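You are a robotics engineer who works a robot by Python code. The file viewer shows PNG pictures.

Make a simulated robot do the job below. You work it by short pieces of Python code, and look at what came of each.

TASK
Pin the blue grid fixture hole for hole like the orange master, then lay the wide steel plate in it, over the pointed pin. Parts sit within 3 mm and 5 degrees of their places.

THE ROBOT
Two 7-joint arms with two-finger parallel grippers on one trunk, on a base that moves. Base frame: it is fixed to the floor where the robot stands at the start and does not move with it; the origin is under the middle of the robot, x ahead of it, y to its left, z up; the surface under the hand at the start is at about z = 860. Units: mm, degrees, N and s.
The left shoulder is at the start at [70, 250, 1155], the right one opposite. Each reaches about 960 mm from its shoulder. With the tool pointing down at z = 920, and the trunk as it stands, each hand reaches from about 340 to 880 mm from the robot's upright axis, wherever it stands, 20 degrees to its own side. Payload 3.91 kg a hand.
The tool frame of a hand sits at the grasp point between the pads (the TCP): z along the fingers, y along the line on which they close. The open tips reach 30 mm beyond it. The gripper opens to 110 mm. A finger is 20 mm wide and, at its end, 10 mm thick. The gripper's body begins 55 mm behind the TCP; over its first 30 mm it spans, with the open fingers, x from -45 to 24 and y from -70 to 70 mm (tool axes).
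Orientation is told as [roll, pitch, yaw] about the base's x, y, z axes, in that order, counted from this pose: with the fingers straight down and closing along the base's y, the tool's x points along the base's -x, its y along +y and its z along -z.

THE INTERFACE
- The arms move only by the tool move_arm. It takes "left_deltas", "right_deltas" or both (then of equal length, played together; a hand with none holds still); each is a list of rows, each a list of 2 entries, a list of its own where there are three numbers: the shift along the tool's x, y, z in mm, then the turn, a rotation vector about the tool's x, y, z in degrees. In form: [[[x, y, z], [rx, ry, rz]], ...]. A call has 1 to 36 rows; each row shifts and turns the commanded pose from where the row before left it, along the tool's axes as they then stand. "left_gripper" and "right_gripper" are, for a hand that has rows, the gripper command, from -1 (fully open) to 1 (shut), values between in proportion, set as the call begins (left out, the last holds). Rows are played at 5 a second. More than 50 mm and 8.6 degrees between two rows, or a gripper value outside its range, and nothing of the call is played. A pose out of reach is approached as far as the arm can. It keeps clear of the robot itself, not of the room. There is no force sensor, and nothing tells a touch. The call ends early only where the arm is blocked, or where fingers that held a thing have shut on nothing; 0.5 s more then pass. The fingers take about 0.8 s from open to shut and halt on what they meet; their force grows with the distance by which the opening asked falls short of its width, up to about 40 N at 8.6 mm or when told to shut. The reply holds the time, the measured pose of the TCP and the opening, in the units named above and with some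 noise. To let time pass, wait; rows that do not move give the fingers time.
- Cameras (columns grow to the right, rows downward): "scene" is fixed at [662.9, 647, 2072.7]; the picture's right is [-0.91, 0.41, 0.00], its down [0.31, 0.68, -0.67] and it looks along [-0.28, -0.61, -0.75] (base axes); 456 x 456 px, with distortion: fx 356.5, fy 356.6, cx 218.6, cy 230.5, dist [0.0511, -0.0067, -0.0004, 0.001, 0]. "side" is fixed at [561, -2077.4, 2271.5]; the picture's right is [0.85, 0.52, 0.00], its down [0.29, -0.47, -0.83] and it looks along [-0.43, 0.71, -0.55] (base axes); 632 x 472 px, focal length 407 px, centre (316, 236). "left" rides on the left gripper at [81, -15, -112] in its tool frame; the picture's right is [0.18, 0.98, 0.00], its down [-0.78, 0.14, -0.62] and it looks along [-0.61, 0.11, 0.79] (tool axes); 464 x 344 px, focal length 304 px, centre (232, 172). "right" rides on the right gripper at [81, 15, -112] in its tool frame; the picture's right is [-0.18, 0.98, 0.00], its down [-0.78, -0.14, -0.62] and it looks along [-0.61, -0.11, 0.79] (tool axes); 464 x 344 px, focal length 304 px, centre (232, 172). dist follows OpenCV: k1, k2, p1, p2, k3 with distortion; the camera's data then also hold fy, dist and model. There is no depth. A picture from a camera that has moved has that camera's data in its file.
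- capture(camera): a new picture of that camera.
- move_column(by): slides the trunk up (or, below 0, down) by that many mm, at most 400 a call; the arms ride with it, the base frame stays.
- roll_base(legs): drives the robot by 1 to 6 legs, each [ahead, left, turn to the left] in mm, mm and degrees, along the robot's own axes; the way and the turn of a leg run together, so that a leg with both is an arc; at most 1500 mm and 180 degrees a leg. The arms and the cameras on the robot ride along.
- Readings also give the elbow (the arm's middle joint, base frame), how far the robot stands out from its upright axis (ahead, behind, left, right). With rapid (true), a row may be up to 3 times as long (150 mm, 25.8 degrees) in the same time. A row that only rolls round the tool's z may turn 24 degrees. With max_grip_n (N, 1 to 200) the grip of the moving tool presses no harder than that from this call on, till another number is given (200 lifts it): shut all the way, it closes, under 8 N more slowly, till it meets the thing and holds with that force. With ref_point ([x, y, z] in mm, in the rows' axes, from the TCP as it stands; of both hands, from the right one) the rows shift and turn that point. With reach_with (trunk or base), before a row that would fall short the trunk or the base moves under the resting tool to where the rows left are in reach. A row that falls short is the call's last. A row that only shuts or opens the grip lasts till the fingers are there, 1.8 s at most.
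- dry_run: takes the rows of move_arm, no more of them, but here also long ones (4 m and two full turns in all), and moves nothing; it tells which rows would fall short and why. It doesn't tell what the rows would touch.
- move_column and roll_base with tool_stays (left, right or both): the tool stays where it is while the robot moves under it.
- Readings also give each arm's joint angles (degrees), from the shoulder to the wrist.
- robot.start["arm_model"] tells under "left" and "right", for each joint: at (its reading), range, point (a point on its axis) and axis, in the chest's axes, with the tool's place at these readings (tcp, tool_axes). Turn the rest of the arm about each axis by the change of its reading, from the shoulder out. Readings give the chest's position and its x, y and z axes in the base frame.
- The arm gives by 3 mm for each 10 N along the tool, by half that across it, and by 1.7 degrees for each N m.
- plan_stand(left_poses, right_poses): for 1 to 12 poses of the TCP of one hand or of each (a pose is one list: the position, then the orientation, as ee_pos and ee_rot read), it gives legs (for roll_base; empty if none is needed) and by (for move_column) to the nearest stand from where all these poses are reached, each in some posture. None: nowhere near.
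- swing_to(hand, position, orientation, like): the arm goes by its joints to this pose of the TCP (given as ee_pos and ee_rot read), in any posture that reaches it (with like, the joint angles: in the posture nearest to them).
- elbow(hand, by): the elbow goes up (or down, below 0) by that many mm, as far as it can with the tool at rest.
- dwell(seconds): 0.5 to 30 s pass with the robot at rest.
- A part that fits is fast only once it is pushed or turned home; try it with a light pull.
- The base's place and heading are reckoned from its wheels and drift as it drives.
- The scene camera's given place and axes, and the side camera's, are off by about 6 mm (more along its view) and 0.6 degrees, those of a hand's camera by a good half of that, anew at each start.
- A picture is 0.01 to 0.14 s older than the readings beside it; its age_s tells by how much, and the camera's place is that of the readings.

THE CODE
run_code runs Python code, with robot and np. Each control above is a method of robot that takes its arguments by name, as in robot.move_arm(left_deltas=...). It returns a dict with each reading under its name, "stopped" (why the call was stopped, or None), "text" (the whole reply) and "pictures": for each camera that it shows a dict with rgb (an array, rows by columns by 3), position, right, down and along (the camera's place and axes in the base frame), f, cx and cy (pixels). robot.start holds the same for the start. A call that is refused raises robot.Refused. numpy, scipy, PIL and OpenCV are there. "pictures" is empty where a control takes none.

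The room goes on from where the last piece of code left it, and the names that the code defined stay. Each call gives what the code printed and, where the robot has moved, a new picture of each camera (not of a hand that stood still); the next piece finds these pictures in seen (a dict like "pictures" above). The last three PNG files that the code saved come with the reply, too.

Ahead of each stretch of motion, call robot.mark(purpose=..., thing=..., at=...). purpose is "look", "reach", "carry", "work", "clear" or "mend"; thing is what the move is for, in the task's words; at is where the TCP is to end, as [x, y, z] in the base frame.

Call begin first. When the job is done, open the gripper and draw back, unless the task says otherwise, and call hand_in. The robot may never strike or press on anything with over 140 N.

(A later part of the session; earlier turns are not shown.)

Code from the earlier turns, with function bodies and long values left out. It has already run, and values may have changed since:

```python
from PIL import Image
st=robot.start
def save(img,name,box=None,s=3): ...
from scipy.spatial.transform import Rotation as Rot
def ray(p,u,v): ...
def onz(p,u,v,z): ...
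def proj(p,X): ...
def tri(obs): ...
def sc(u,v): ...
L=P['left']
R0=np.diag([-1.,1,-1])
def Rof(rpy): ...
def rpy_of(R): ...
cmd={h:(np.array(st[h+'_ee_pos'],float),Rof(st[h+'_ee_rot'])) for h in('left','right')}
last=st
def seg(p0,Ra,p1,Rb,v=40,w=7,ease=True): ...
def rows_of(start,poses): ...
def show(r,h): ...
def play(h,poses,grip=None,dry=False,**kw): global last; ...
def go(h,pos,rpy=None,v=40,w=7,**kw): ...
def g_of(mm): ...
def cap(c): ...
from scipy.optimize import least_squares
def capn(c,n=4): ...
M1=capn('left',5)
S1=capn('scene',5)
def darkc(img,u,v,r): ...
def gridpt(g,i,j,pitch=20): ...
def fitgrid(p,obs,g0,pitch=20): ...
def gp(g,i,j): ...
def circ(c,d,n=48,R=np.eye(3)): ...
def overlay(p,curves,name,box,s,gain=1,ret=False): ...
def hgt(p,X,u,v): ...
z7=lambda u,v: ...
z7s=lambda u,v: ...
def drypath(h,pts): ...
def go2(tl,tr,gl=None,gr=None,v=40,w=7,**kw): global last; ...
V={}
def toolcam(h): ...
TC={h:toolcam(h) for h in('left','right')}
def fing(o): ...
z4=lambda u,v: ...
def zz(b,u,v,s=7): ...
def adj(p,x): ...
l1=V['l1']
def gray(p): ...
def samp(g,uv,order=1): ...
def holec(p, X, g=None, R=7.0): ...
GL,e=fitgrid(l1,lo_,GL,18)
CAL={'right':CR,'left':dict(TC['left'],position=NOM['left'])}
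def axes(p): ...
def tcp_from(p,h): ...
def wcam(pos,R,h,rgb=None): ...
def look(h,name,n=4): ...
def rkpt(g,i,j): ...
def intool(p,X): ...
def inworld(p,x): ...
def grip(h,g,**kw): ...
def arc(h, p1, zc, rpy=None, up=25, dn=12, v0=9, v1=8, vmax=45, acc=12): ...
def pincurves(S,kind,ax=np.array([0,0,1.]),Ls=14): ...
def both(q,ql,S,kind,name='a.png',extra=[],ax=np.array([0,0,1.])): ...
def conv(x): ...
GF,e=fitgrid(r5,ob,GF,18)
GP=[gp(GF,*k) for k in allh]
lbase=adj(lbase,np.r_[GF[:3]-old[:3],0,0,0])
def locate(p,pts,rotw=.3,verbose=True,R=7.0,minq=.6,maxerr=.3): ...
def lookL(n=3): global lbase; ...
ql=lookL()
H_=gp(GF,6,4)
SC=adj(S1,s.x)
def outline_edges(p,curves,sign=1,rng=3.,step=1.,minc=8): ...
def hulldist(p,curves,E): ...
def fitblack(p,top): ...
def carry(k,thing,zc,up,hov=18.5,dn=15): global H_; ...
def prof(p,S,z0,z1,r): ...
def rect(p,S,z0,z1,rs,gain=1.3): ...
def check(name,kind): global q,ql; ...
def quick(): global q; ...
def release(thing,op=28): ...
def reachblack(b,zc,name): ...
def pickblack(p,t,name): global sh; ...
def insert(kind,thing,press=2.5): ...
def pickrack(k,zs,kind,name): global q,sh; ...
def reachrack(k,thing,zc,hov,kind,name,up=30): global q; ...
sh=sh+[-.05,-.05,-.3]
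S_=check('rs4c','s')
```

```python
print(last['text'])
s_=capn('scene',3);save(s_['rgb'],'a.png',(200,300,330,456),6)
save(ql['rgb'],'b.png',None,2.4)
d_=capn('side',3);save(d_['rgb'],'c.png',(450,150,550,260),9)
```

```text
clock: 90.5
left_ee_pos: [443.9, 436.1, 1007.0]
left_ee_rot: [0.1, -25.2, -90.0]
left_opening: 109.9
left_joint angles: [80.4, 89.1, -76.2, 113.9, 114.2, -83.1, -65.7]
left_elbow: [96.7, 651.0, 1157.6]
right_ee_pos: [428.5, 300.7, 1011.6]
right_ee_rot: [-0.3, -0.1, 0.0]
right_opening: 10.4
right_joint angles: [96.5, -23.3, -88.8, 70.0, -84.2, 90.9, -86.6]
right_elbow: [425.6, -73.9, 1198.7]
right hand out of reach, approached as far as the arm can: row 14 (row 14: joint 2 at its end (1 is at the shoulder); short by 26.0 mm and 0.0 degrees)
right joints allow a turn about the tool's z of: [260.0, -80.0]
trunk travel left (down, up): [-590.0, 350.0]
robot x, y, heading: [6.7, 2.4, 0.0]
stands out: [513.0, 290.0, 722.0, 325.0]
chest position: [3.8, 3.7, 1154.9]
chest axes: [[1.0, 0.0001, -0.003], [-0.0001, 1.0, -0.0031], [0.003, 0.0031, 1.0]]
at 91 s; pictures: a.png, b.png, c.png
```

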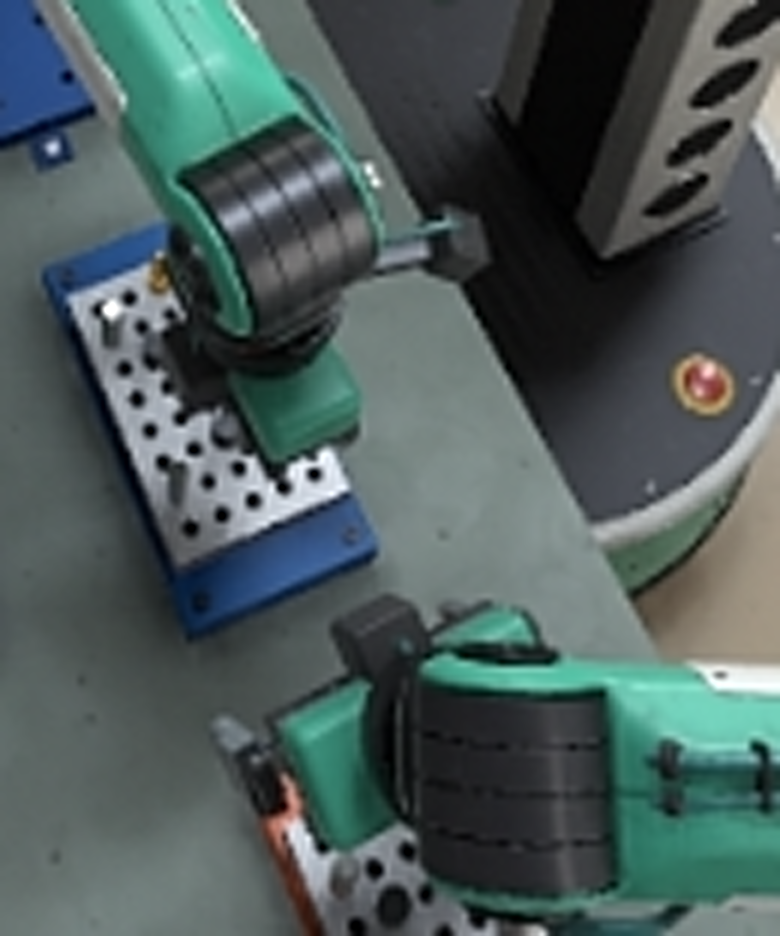

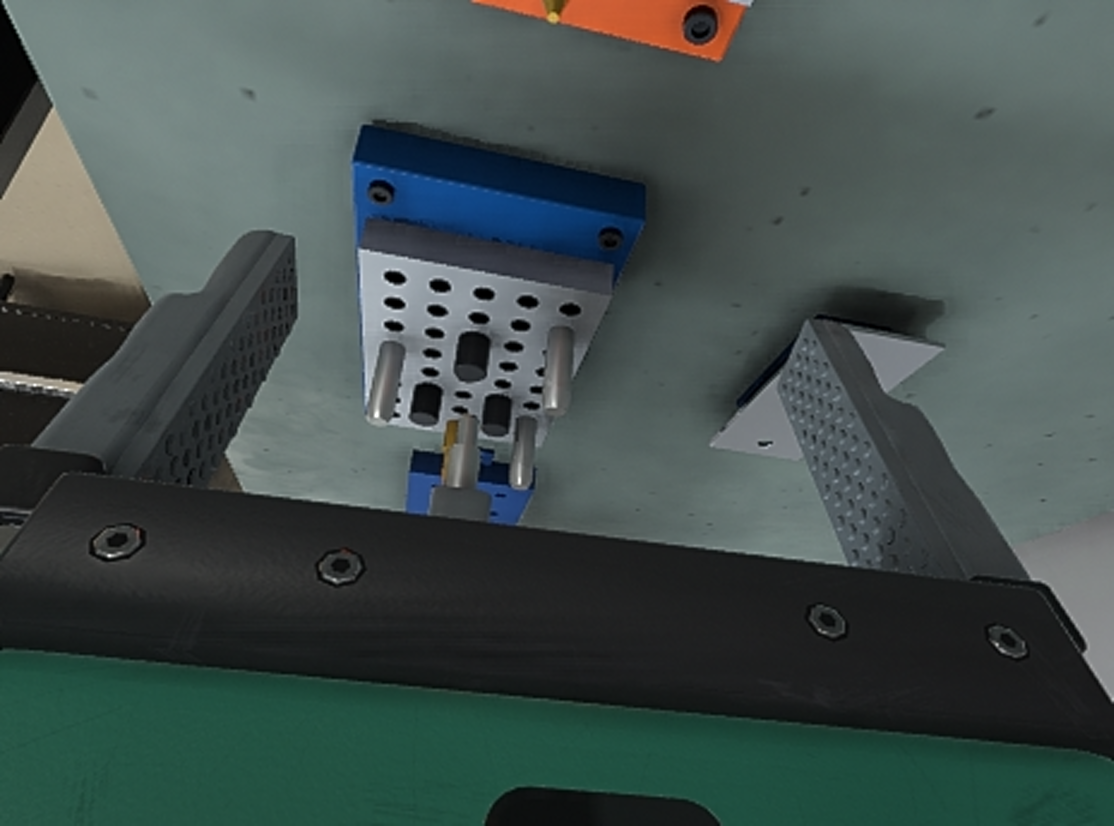

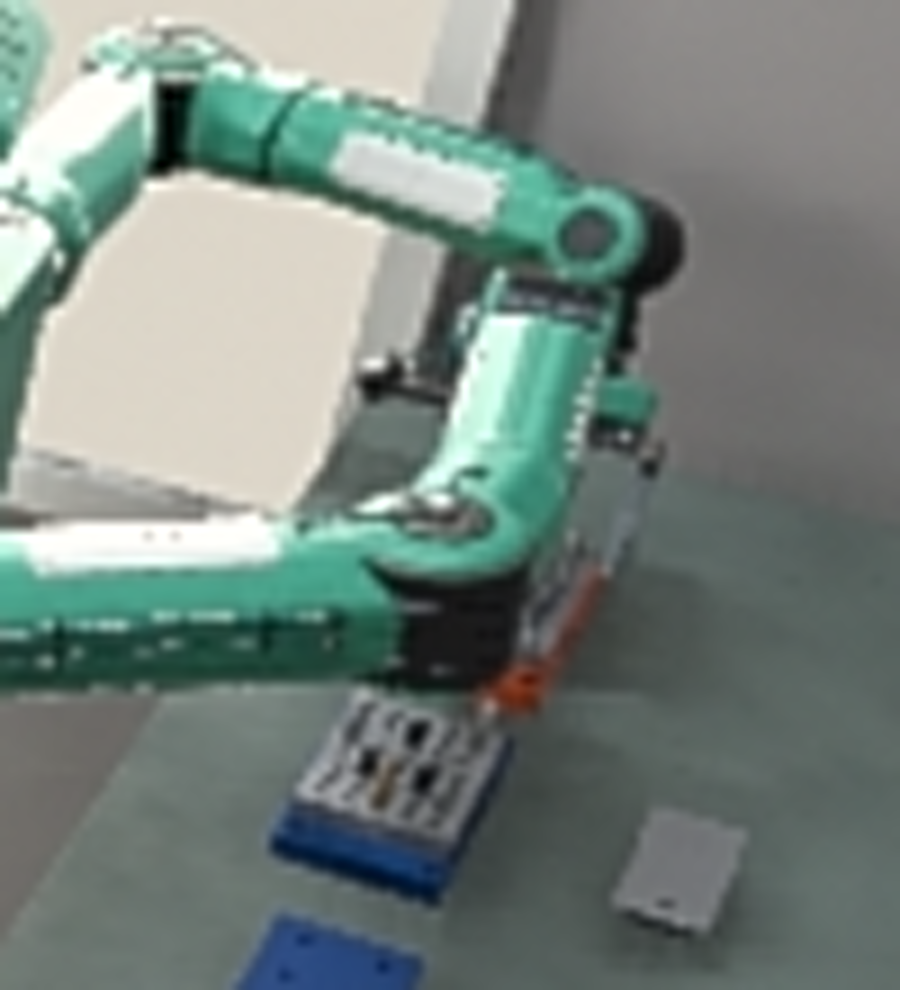

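```python
print(robot.dry_run(right_deltas=[[[0,0,0],[0,0,0]]])['text'])
print(robot.dry_run(right_deltas=[[[0,11,46],[0,0,0]],[[0,0,22],[0,0,0]]])['text'])
print(robot.plan_stand(right_poses=[[428,320,945,0,0,0],[428,320,990,0,0,0]])['text'])
```

```text
every row is in reach
right hand would fall short: row 1 (row 1: joint 2 at its end (1 is at the shoulder); short by 44.0 mm and 0.0 degrees; no clear posture reaches the last pose from here; it does with the base 71.0 mm ahead and 71.0 to the left; it does with the tool turned by [11.0, 11.0, 0.0] degrees about the base axes; with reach_with the robot looks for a place from which the rows are in reach)
legs: [[0.0, 75.0, 0.0]]
by: 0.0
at 91 s; pictures: scene, side
```

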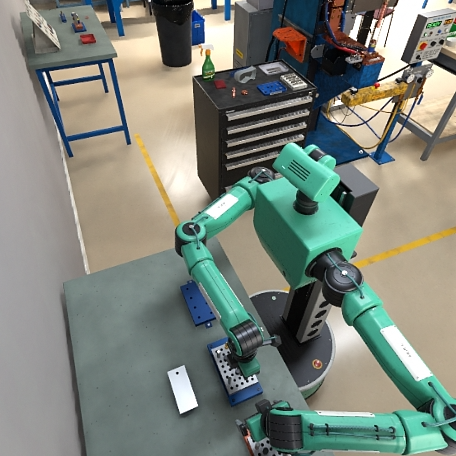

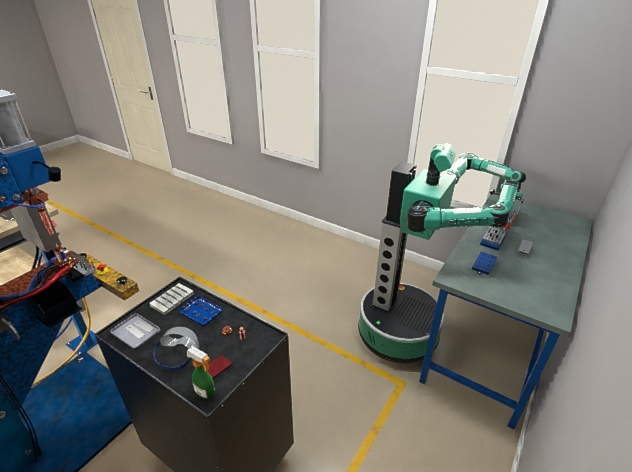

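```python
robot.mark(purpose="carry",thing="steel pin",at=[428,311,947])
r=robot.roll_base(legs=[[0,50,0]],tool_stays='right');last=r;print(r['text'])
p=look('right','rs4d');pl=look('left','ll')
q=locate(p,GP)
cmd['right']=(q['tcp'].copy(),q['R'].copy());cmd['left']=(pl['tcp'].copy(),Rof([0,-25,-90]))
t=H_-R0@sh+[0,0,20]
go('right',t-[0,0,23],[0,0,0],dry=True)
```

```text
clock: 92.3
left_ee_pos: [443.7, 483.2, 1007.4]
left_ee_rot: [0.1, -25.1, -90.0]
left_opening: 109.9
left_joint angles: [80.4, 89.1, -76.2, 114.0, 114.1, -83.1, -65.7]
left_elbow: [94.6, 697.0, 1155.8]
right_ee_pos: [430.3, 297.3, 1012.3]
right_ee_rot: [-0.2, -0.1, 0.0]
right_opening: 10.4
right_joint angles: [96.4, -15.6, -88.7, 80.8, -84.1, 90.6, -83.5]
right_elbow: [446.5, -74.3, 1201.2]
trunk travel left (down, up): [-591.0, 349.0]
robot x, y, heading: [-0.9, 48.7, 0.1]
stands out: [518.0, 290.0, 721.0, 321.0]
chest position: [2.1, 51.8, 1154.8]
chest axes: [[1.0, 0.0001, -0.0031], [-0.0001, 1.0, -0.0021], [0.0031, 0.0021, 1.0]]
rs4d tcp(cam) [ 428.85  296.77 1013.17] [-0.15 -0.02  0.04] read [ 430.3  297.3 1012.3] [-0.2 -0.1  0. ]
ll tcp(cam) [ 443.37  483.23 1007.91] [  0.12 -25.15 -89.89] read [ 443.7  483.2 1007.4] [  0.1 -25.1 -90. ]
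located n 22 rms 0.045 adj [-0.06  0.8   0.16 -0.08 -0.    0.02] tcp [ 429.52  297.71 1012.92]
every row is in reach
at 92 s; pictures: scene, left, side
```

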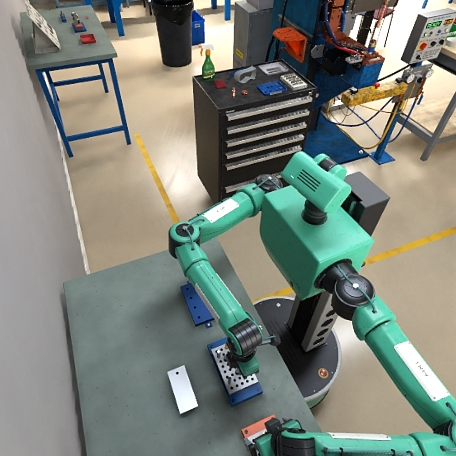

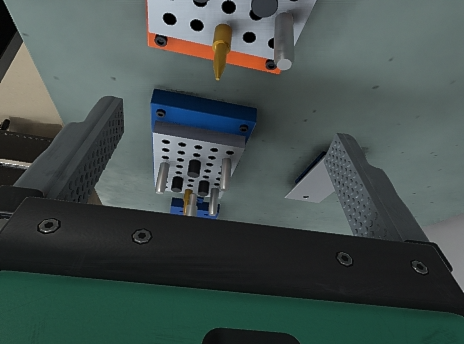

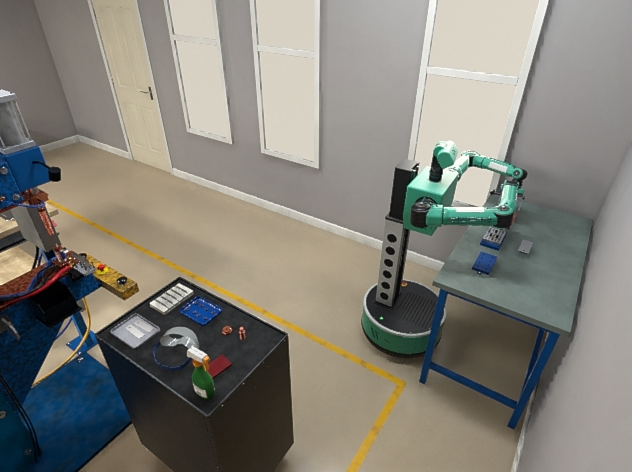

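```python
def show(r,h):
    print(h,'t',r['clock'],'pos',np.array(r[h+'_ee_pos']),'rot',np.array(r[h+'_ee_rot']),'open',r[h+'_opening'],'cmd',cmd[h][0],'stopped',r['stopped'],'q',np.array(r[h+'_joint angles']))
    if 'out of reach' in r['text'] or r['stopped']: print(r['text']);raise RuntimeError('short')
go('right',t+[0,0,1],[-.1,0,0],v=16)
lbase=adj(lbase,np.array([-.3,47,.5,0,0,0]))
S_=check('rs4e','s')
```

```text
right t 93.4 pos [429.3 312.  967.4] rot [-0.3 -0.1  0. ] open 10.4 cmd [428.08 311.12 968.15] stopped None q [ 93.1 -17.8 -92.3  78.5 -86.7  87.6 -83.9]
rs4e tcp(cam) [427.65 312.68 968.14] [-0.18 -0.14 -0.06] read [429.3 312.  967.4] [-0.3 -0.1  0. ]
located n 19 rms 0.040 adj [ 0.35 -0.04  0.71 -0.04  0.05  0.08] tcp [428.73 312.33 968.42]
located n 15 rms 0.069 adj [ 0.25  2.26  0.31  0.08 -0.11  0.02] tcp None
shoulder-hole [ 0.72  0.95 21.27] rpy [-0.28 -0.06  0.05] cmd-tcp [-0.66 -1.21 -0.27]
at 93 s; pictures: scene, right, side, a.png, b.png
```

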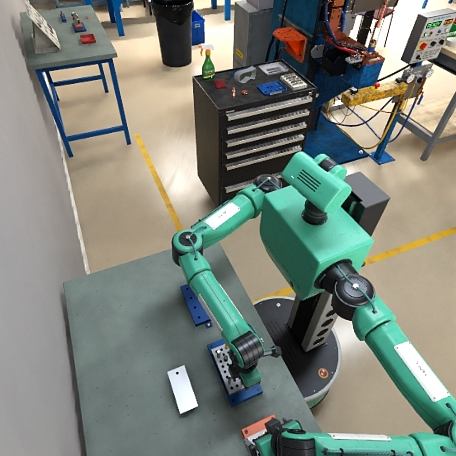

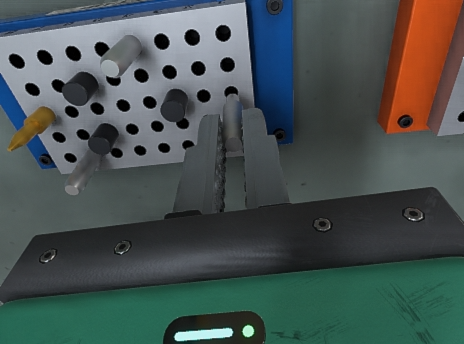

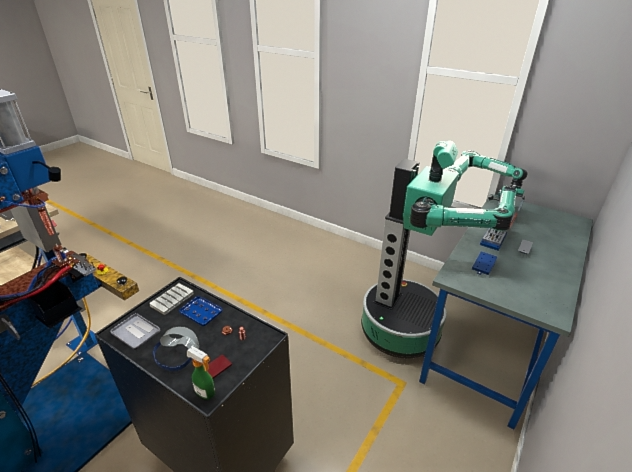

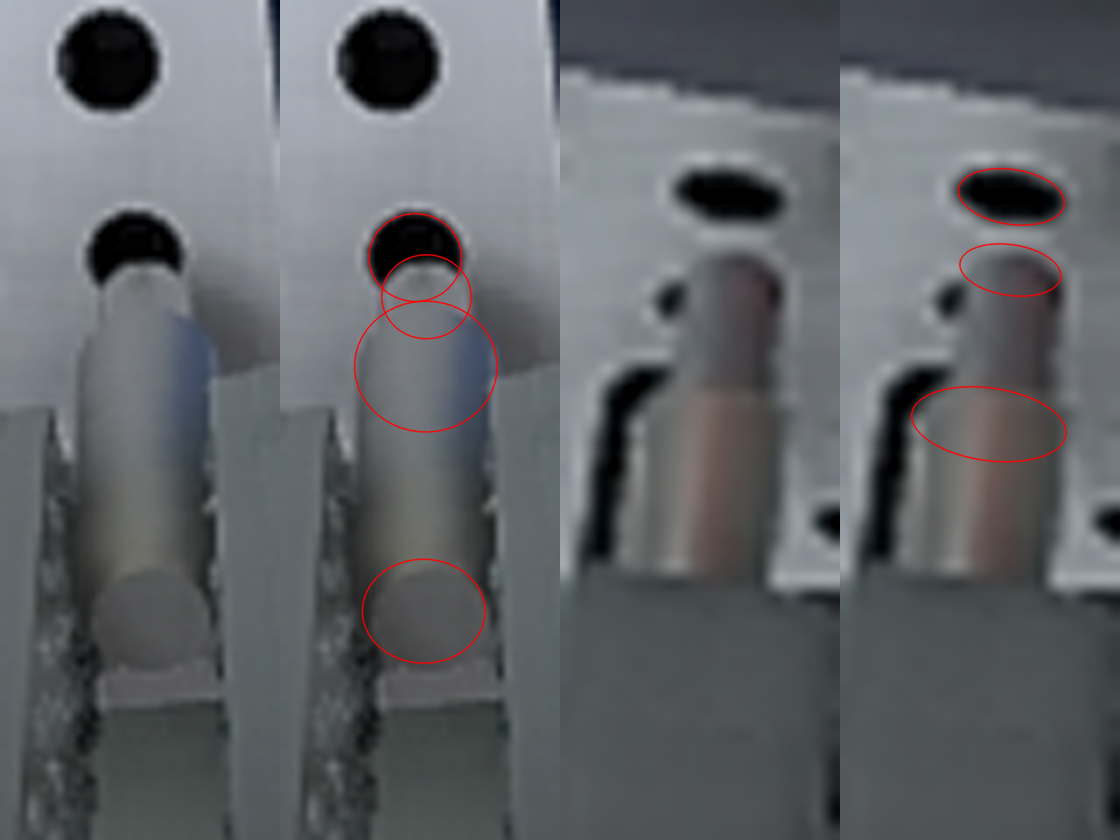

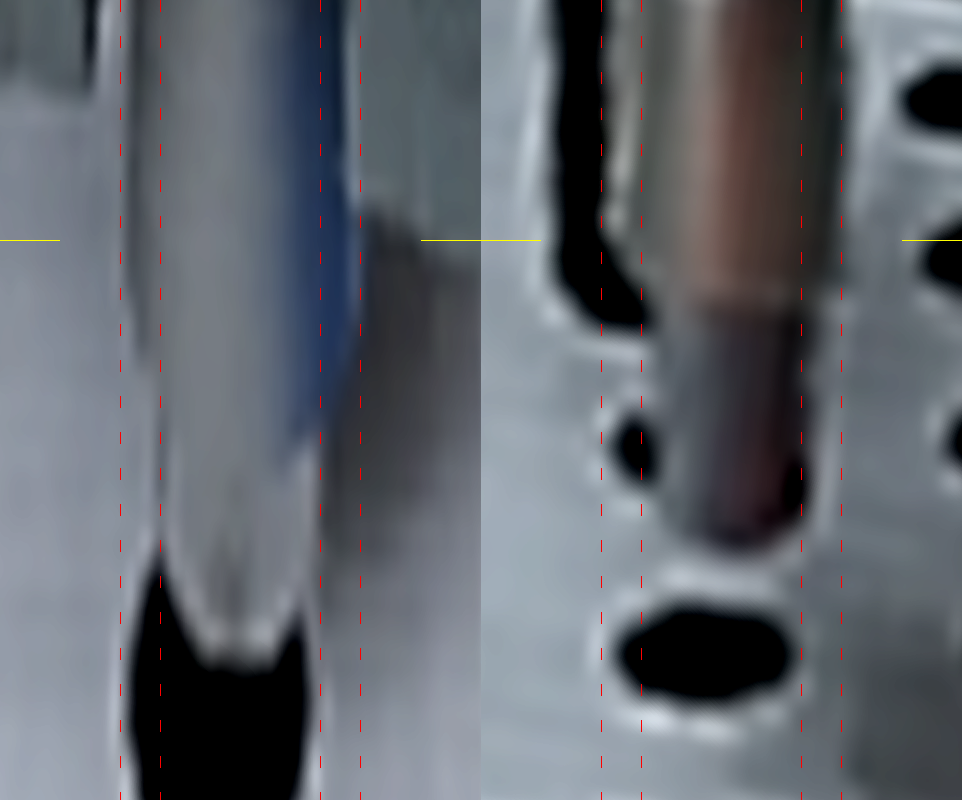

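```python
sh=sh+[-.45,-.05,-.1]
ok=insert('s',"steel pin",2.5);print(ok)
Image.open('a.png').save('c.png')
save(S1['rgb'],'a.png',(160,358,206,420),16)
save(L['rgb'],'b.png',(105,55,245,145),8)
```

```text
right t 94.0 pos [427.2 311.  965.4] rot [-0.3 -0.1  0. ] open 10.4 cmd [427.09 310.36 966.65] stopped None q [ 93.  -17.7 -92.4  78.8 -86.8  87.4 -83.6]
r41 tcp(cam) [426.64 311.58 966.83] [-0.19 -0.06  0.1 ] read [427.2 311.  965.4] [-0.3 -0.1  0. ]
  n 19 shoulder-hole [-0.18  0.34 19.59] cmd-tcp [-0.29 -1.39  0.01]
right t 95.1 pos [425.9 311.1 956.3] rot [-0.2 -0.3  0. ] open 10.4 cmd [427.13 310.08 957.07] stopped None q [ 92.3 -17.6 -93.2  79.1 -87.5  86.6 -83.3]
r42 tcp(cam) [426.55 310.59 957.71] [-0.22 -0.18  0.02] read [425.9 311.1 956.3] [-0.2 -0.3  0. ]
  n 19 shoulder-hole [-0.38 -0.14 10.11] cmd-tcp [ 0.11 -1.16 -0.1 ]
right t 96.1 pos [427.2 312.  946.4] rot [-0.1 -0.3  0. ] open 10.4 cmd [427.03 310.08 944.45] stopped None q [ 91.6 -17.8 -94.   78.9 -88.2  85.9 -83.4]
r43 tcp(cam) [424.52 312.47 947.37] [-0.08 -0.31  0.02] read [427.2 312.  946.4] [-0.1 -0.3  0. ]
located n 16 rms 0.052 adj [ 1.18 -0.53  0.74 -0.12  0.02  0.03] tcp [427.02 311.52 947.63]
located n 9 rms 0.065 adj [ 0.25 -0.74  0.06  0.    0.12 -0.01] tcp None
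shoulder-hole [-0.34  0.15  0.58] rpy [-0.21 -0.29  0.05] cmd-tcp [ 0.01 -1.43 -3.18]
true grip point [-0.28 -0.35 53.48]
True
at 96 s; pictures: scene, right, side, c.png, a.png, b.png
```

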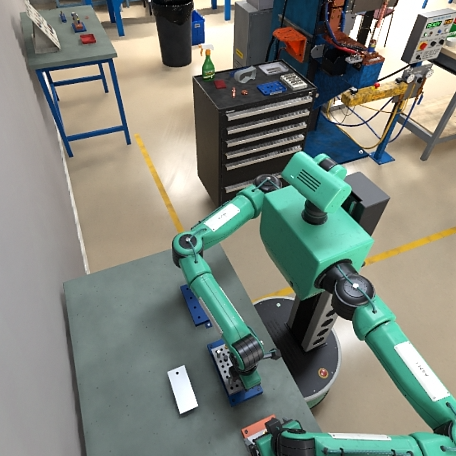

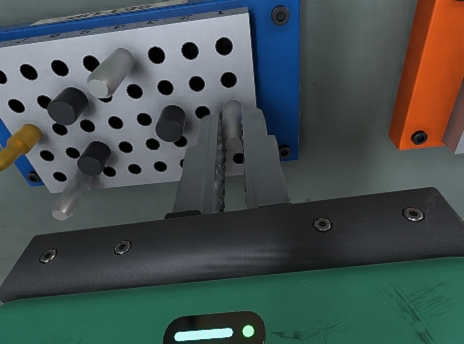

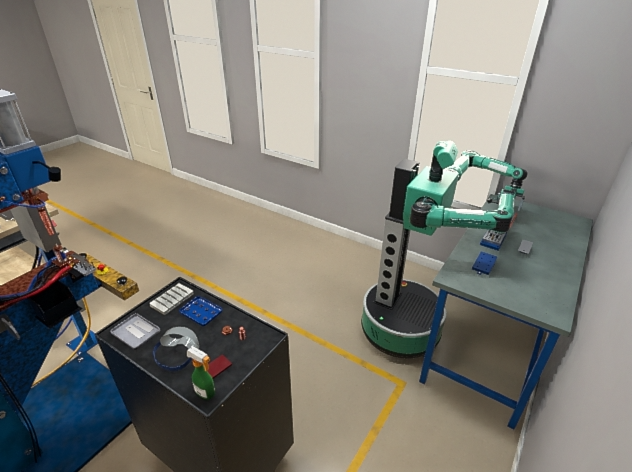

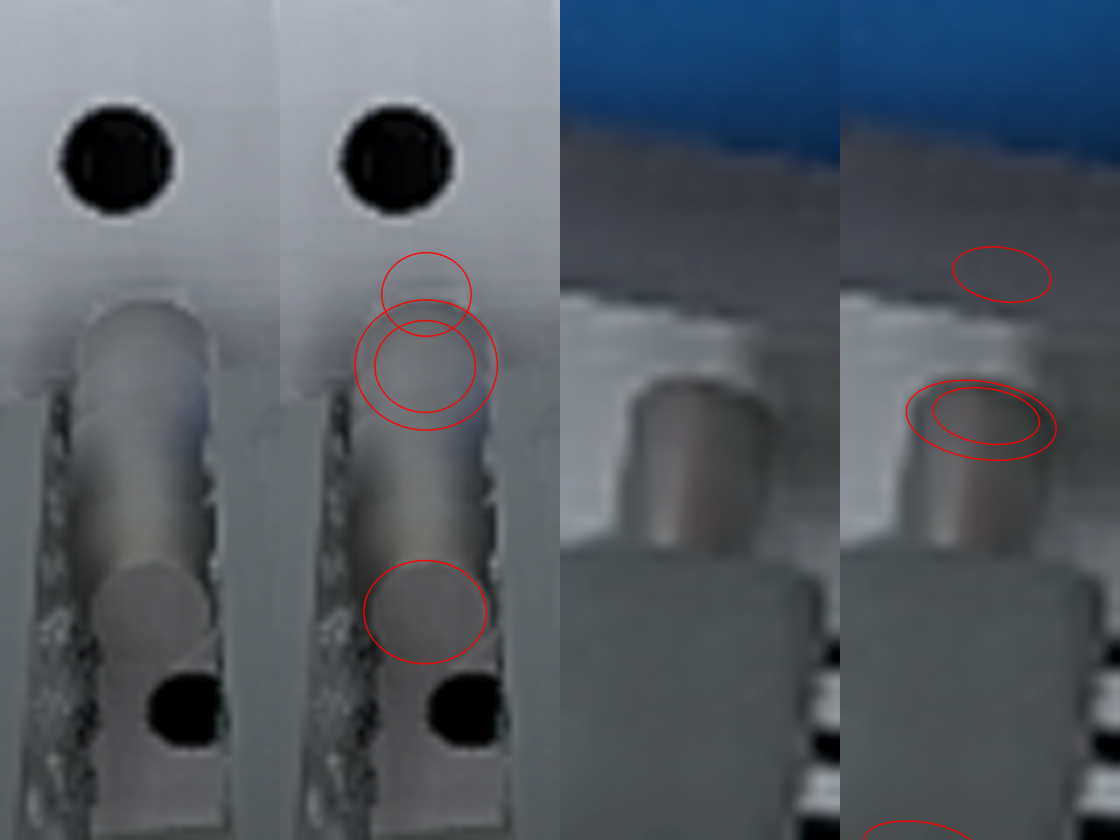

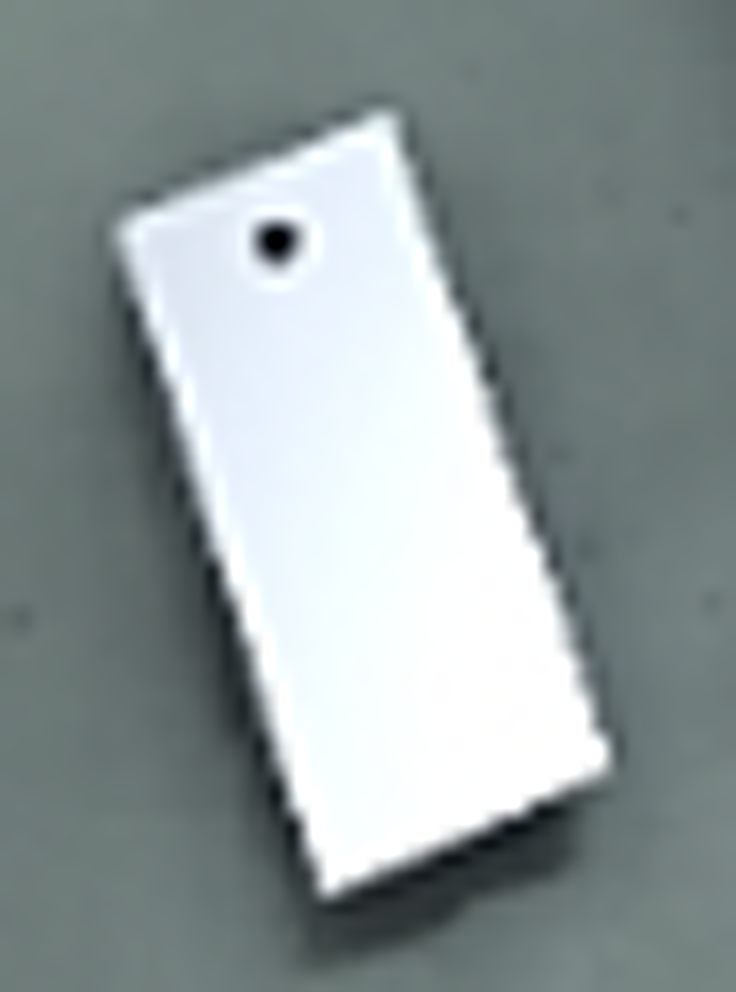

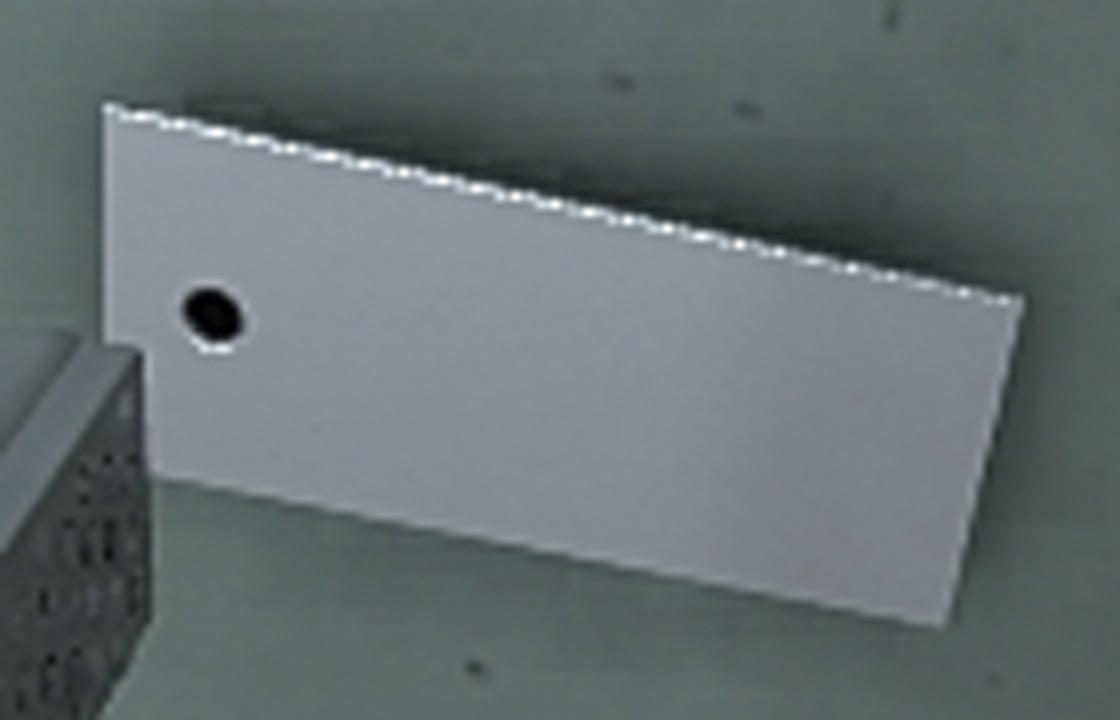

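```python
l1q=locate(adj(l1,np.r_[GF[:3]-GL[:3],0,0,0]),GP,rotw=.02,maxerr=4)
a,Ra=tcp_from(l1,'left');print(a,rpy_of(Ra))
a=(a+[443.8,436.2,1006.5])/2;Ra=Rof((rpy_of(Ra)+[-.3,-25,-89.8])/2)
A=Ra.T@axes(l1q);CL=dict(TC['left'],position=Ra.T@(l1q['position']-a),right=A[:,0],down=A[:,1],along=A[:,2])
print(CL['position'],Rot.from_matrix(A@axes(TC['left']).T).as_rotvec(degrees=True))
a_=overlay(dict(CL,rgb=l1['rgb']),fing(109.9),'',(80,80,160,170),7,1.6,True)
b_=overlay(dict(CL,rgb=M1['rgb']),fing(109.9),'',(300,110,380,200),7,1.3,True)
Image.fromarray(np.hstack([a_,b_])).save('a.png')
CAL['left']=CL
L0=wcam(np.array(st['left_ee_pos']),Rof([0,0,0]),'left',L['rgb'])
zs=lambda u,v:zz((160,358),u,v,16);zl=lambda u,v:zz((105,55),u,v,8);z1=lambda u,v:zz((130,30),u,v,4.5)
pc={}
for n,o in dict(hole=[(SC,*zs(277,242)),(L0,*zl(213,319)),(l1q,*z1(850,701))],c0=[(SC,*zs(393,107)),(L0,*zl(104,112)),(l1q,*z1(746,705))],c1=[(SC,*zs(613,767)),(L0,*zl(1022,306))],c2=[(SC,*zs(322,897)),(L0,*zl(944,629)),(l1q,*z1(1187,520))]).items():
    pc[n],e=tri(o);print(n,pc[n],np.array(e))
print(np.linalg.norm(pc['c1']-pc['c0']),np.linalg.norm(pc['c2']-pc['c1']))
overlay(V['r5'],[],'b.png',(120,190,270,230),8,1.6)
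overlay(V['ll'],[],'c.png',(270,120,390,220),9,1.6)
```

```text
located n 40 rms 0.044 adj [-0.91  0.03  0.32  0.04 -0.23  0.04] tcp None
[ 445.89  434.65 1008.21] [ -0.32 -25.06 -89.67]
[  82.22  -14.07 -109.41] [-0.24  0.01 -0.  ]
hole [601.8  188.36 881.03] [0.28 0.29 0.17]
c0 [571.88 173.8  881.22] [1.43 0.39 1.25]
c1 [578.03 308.41 880.76] [0.35 0.35]
c2 [636.5  305.65 879.82] [0.12 0.2  0.19]
134.75384390272296 58.54931059415933
at 96 s; pictures: a.png, b.png, c.png
```

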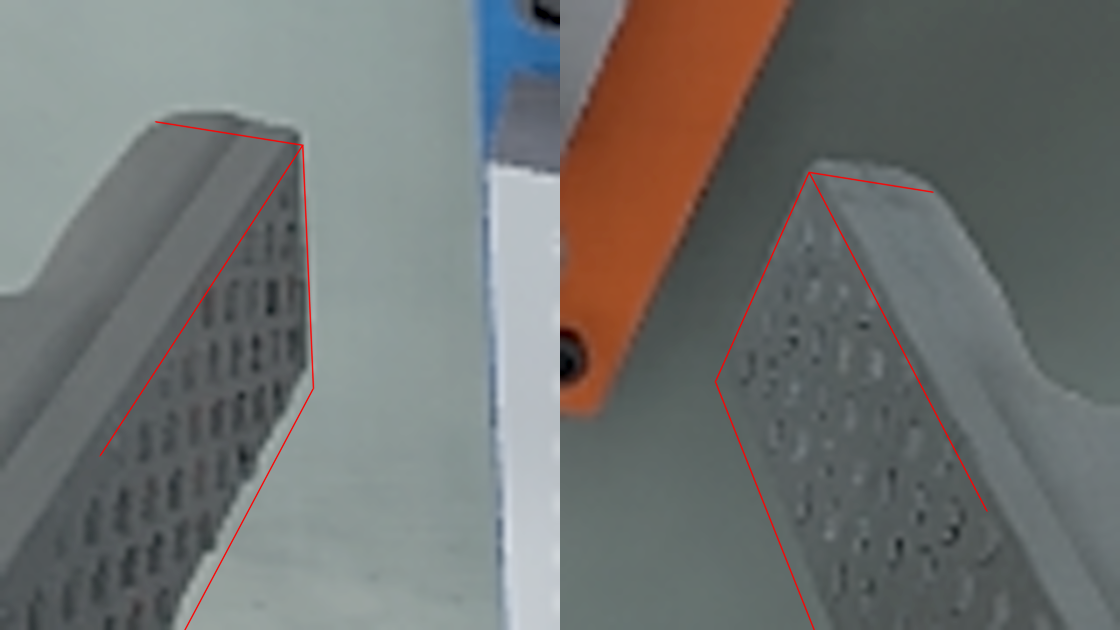

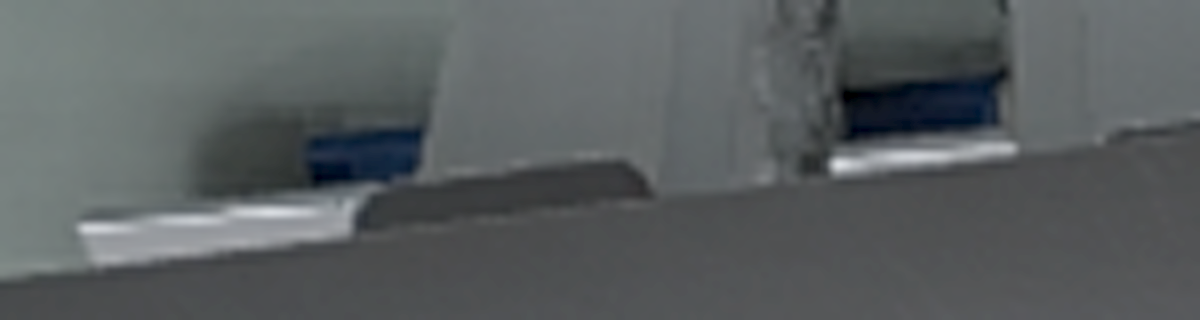

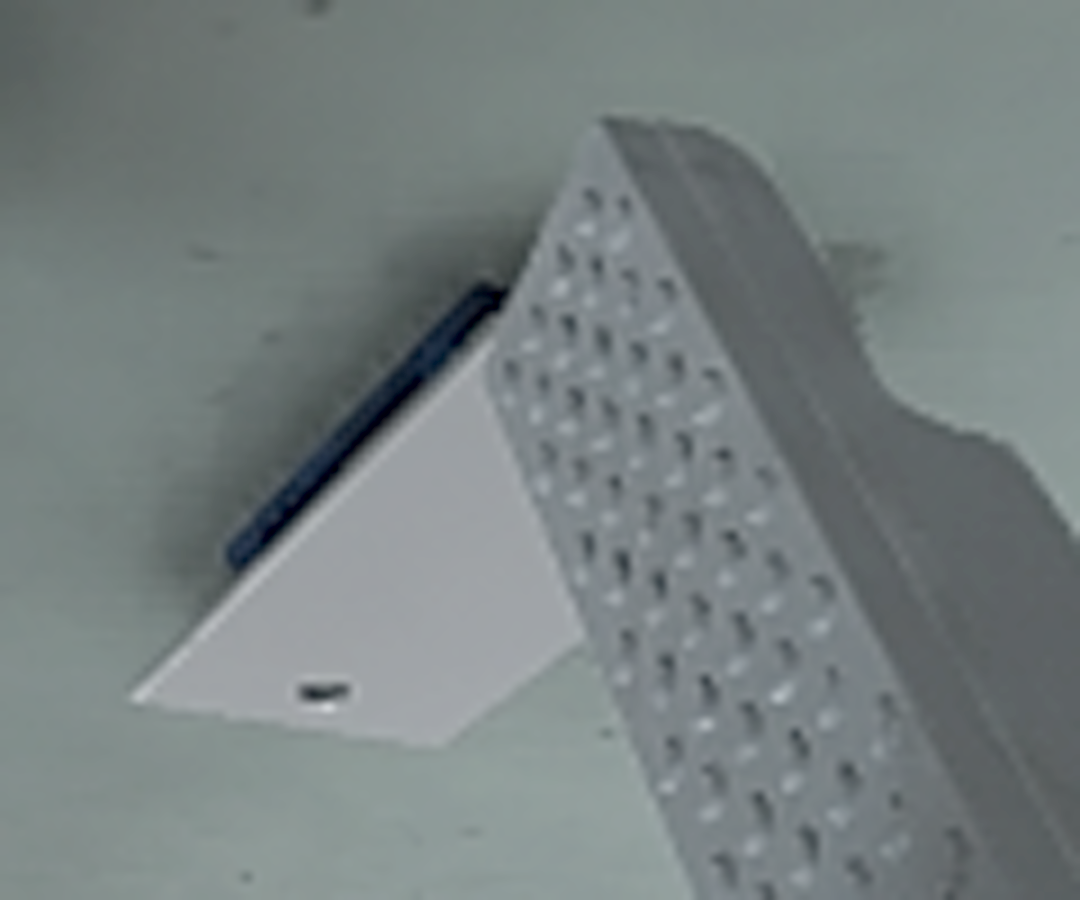

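```python
fl=[([10,-54.95,30],zz((80,80),298,132)),([-10,-54.95,30],zz((80,80),307,368)),([10,54.95,30],zz((300,110),256,161)),([-10,54.95,30],zz((300,110),166,368))]
s=least_squares(lambda x:np.concatenate([proj(adj(CL,np.r_[x,0,0,0]),np.array(X,float))[0]-u for X,u in fl]),np.zeros(3));CAL['left']=adj(CL,np.r_[s.x,0,0,0]);print(CAL['left']['position'],s.fun)
RP=np.array([385.,30,1005]);RR=[0,-12,32]
w=wcam(RP,Rof(RR),'right');print(proj(w,np.array([gp(GF,0,2),gp(GF,0,2)+[0,0,50],gp(GF,7,2)+[0,0,20],gp(GF,0,0),gp(GF,0,4)])))
PY=-92.65;ey=np.array([np.sin(np.radians(2.65)),np.cos(np.radians(2.65)),0])
PG=np.array([601.8,188.4,880.6])+49.5*ey;print(PG)
release("steel pin",28)
robot.mark(purpose="clear",thing="blue grid fixture",at=RP.tolist())
play('right',arc('right',RP,1005,rpy=RR,up=30,dn=0,v0=12,v1=12))
FG=gp(GF,0,2)+49.5*ey
drypath('left',[[*PG[:2],1000,0,0,PY],[*PG[:2],900,0,0,PY],[*PG[:2],1000,0,0,PY],[*FG[:2],1000,0,0,PY],[*FG[:2],930,0,0,PY]])
p=look('right','ro');qr=locate(p,GP,maxerr=3)
overlay(qr,[],'a.png',(290,60,464,200),6.5,1.2)
```

```text
[  80.64  -13.99 -108.79] [-0.05 -0.66  0.24  0.85  0.26 -0.43 -0.48  0.3 ]
[[367.36 136.85]
 [386.94 178.58]
 [465.88 185.38]
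 [398.06 108.2 ]
 [341.55 160.94]]
[604.09 237.85 880.6 ]
right t 96.9 pos [425.8 311.  945.5] rot [0.  0.  0.1] open 28.3 cmd [427.03 310.08 946.45] stopped None q [ 91.4 -17.6 -94.   79.  -88.1  85.8 -83.5]
right t 99.5 pos [ 384.5   29.8 1004.2] rot [ -0.1 -12.3  31.9] open 28.3 cmd [ 385.   30. 1005.] stopped None q [  97.3   24.9  -90.1  132.4  -95.2   85.  -103.8]
every row is in reach
ro tcp(cam) [ 384.43   30.22 1004.95] [ -0.32 -12.12  31.99] read [ 384.5   29.8 1004.2] [ -0.1 -12.3  31.9]
located n 15 rms 0.048 adj [-0.93 -0.6  -0.42 -0.05 -0.08  0.02] tcp [ 383.64   29.37 1004.25]
at 99 s; pictures: scene, right, side, a.png
```

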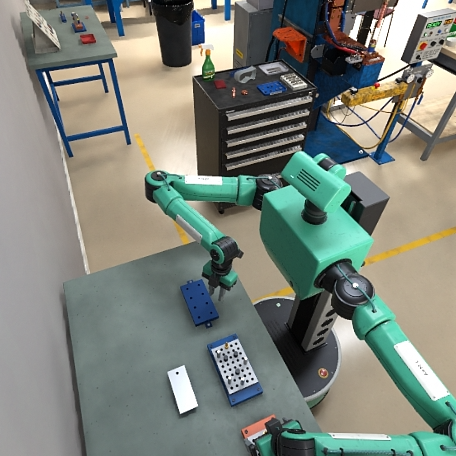

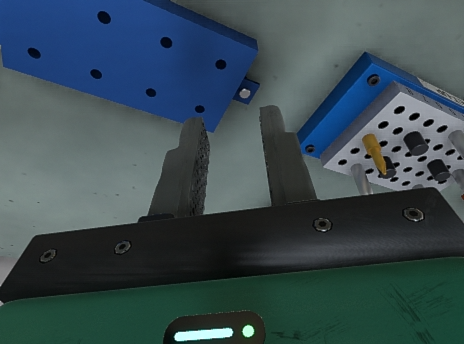

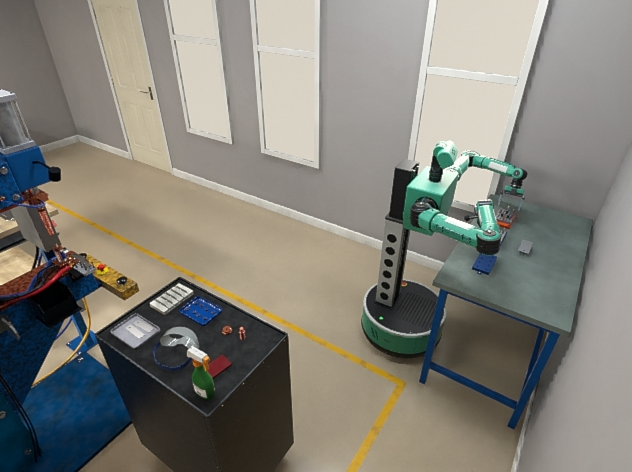

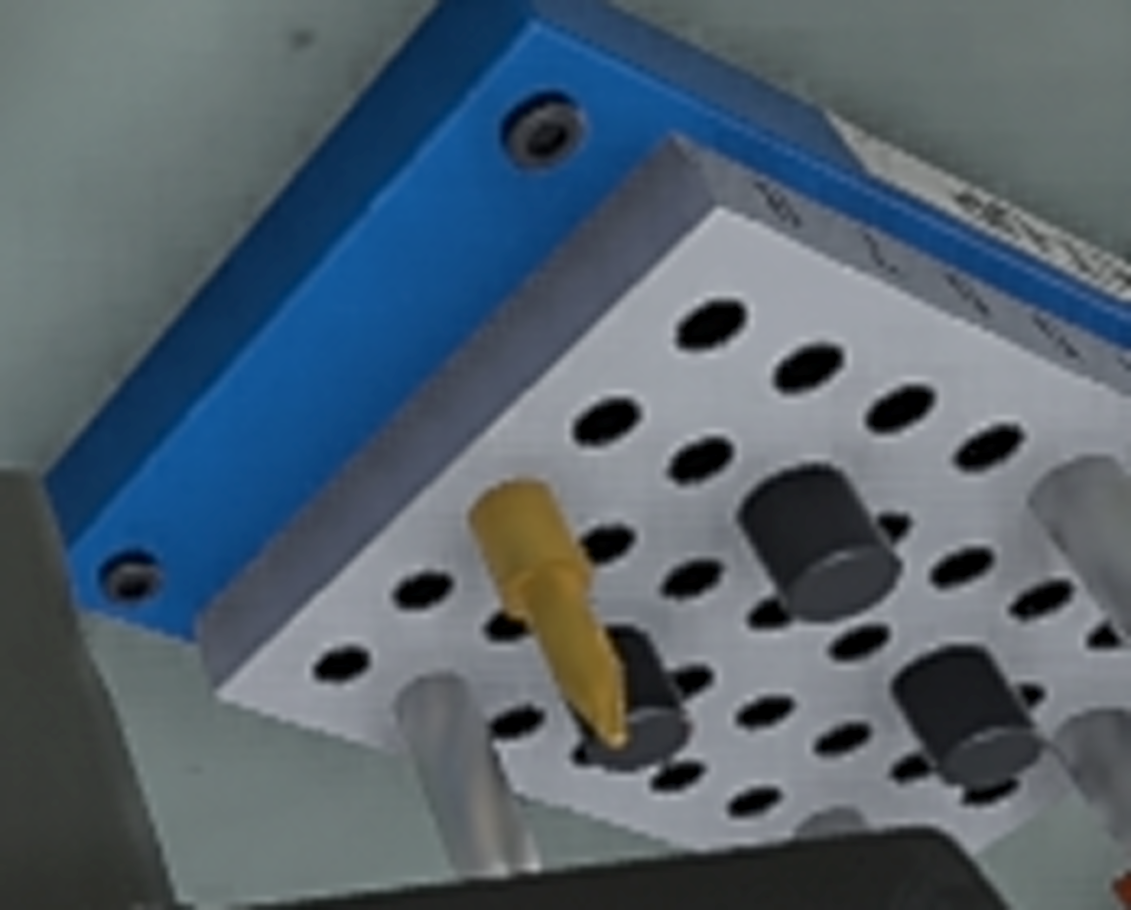

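```python
ql=lookL()
pat={(0,2):'g',(4,0):'s',(1,4):'s',(6,4):'s',(7,2):'s',(2,1):'b',(2,3):'b',(5,2):'b'}
allc=[c for k,kind in pat.items() for c in pincurves(gp(GF,*k),kind)[1:]]
Image.fromarray(np.hstack([overlay(ql,[],'',(145,125,255,220),6,1.2,True),overlay(ql,allc,'',(145,125,255,220),6,1.2,True)])).save('b.png')
robot.mark(purpose="reach",thing="wide steel plate",at=[float(PG[0]),float(PG[1]),902])
p0,Ra=cmd['left'];p1=PG+24*ey+[0,0,62];Rb=Rof([0,0,PY]);mid=np.array([590,340,1015.])
wts=np.array([.3,.7,1,1,1,1,1,1,1,1,.8,.4]);ts=np.cumsum(wts)/wts.sum();rv=Rot.from_matrix(Ra.T@Rb).as_rotvec()
play('left',[((1-t)**2*p0+2*t*(1-t)*mid+t*t*p1,Ra@Rot.from_rotvec(rv*t).as_matrix()) for t in ts],grip=g_of(82))
pl=look('left','lp1')
def platec(h,yaw,W=58.5,Ln=135,e=16,Rm=None):
    Rm=Rot.from_euler('z',yaw,degrees=True).as_matrix() if Rm is None else Rm
    return [h+np.array([[-W/2,-e,0],[W/2,-e,0],[W/2,Ln-e,0],[-W/2,Ln-e,0],[-W/2,-e,0]])@Rm.T,circ(h,9,R=Rm)]
overlay(pl,platec(np.array([601.8,188.4,880.6]),-2.65),'a.png',(100,0,370,220),4.3,1.1)
```

```text
located n 14 rms 0.054 adj [ 1.27  0.97  0.7   0.05  0.03 -0.17] tcp None
left t 102.4 pos [605.2 263.  943. ] rot [  0.   -0.3 -92.9] open 82.0 cmd [605.2  261.82 942.6 ] stopped None q [ 83.9  42.8 -84.6  98.6  85.7 -91.5 -37.4]
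lp1 tcp(cam) [606.22 262.3  943.27] [  0.15  -0.44 -92.76] read [605.2 263.  943. ] [  0.   -0.3 -92.9]
at 102 s; pictures: scene, left, side, b.png, a.png
```

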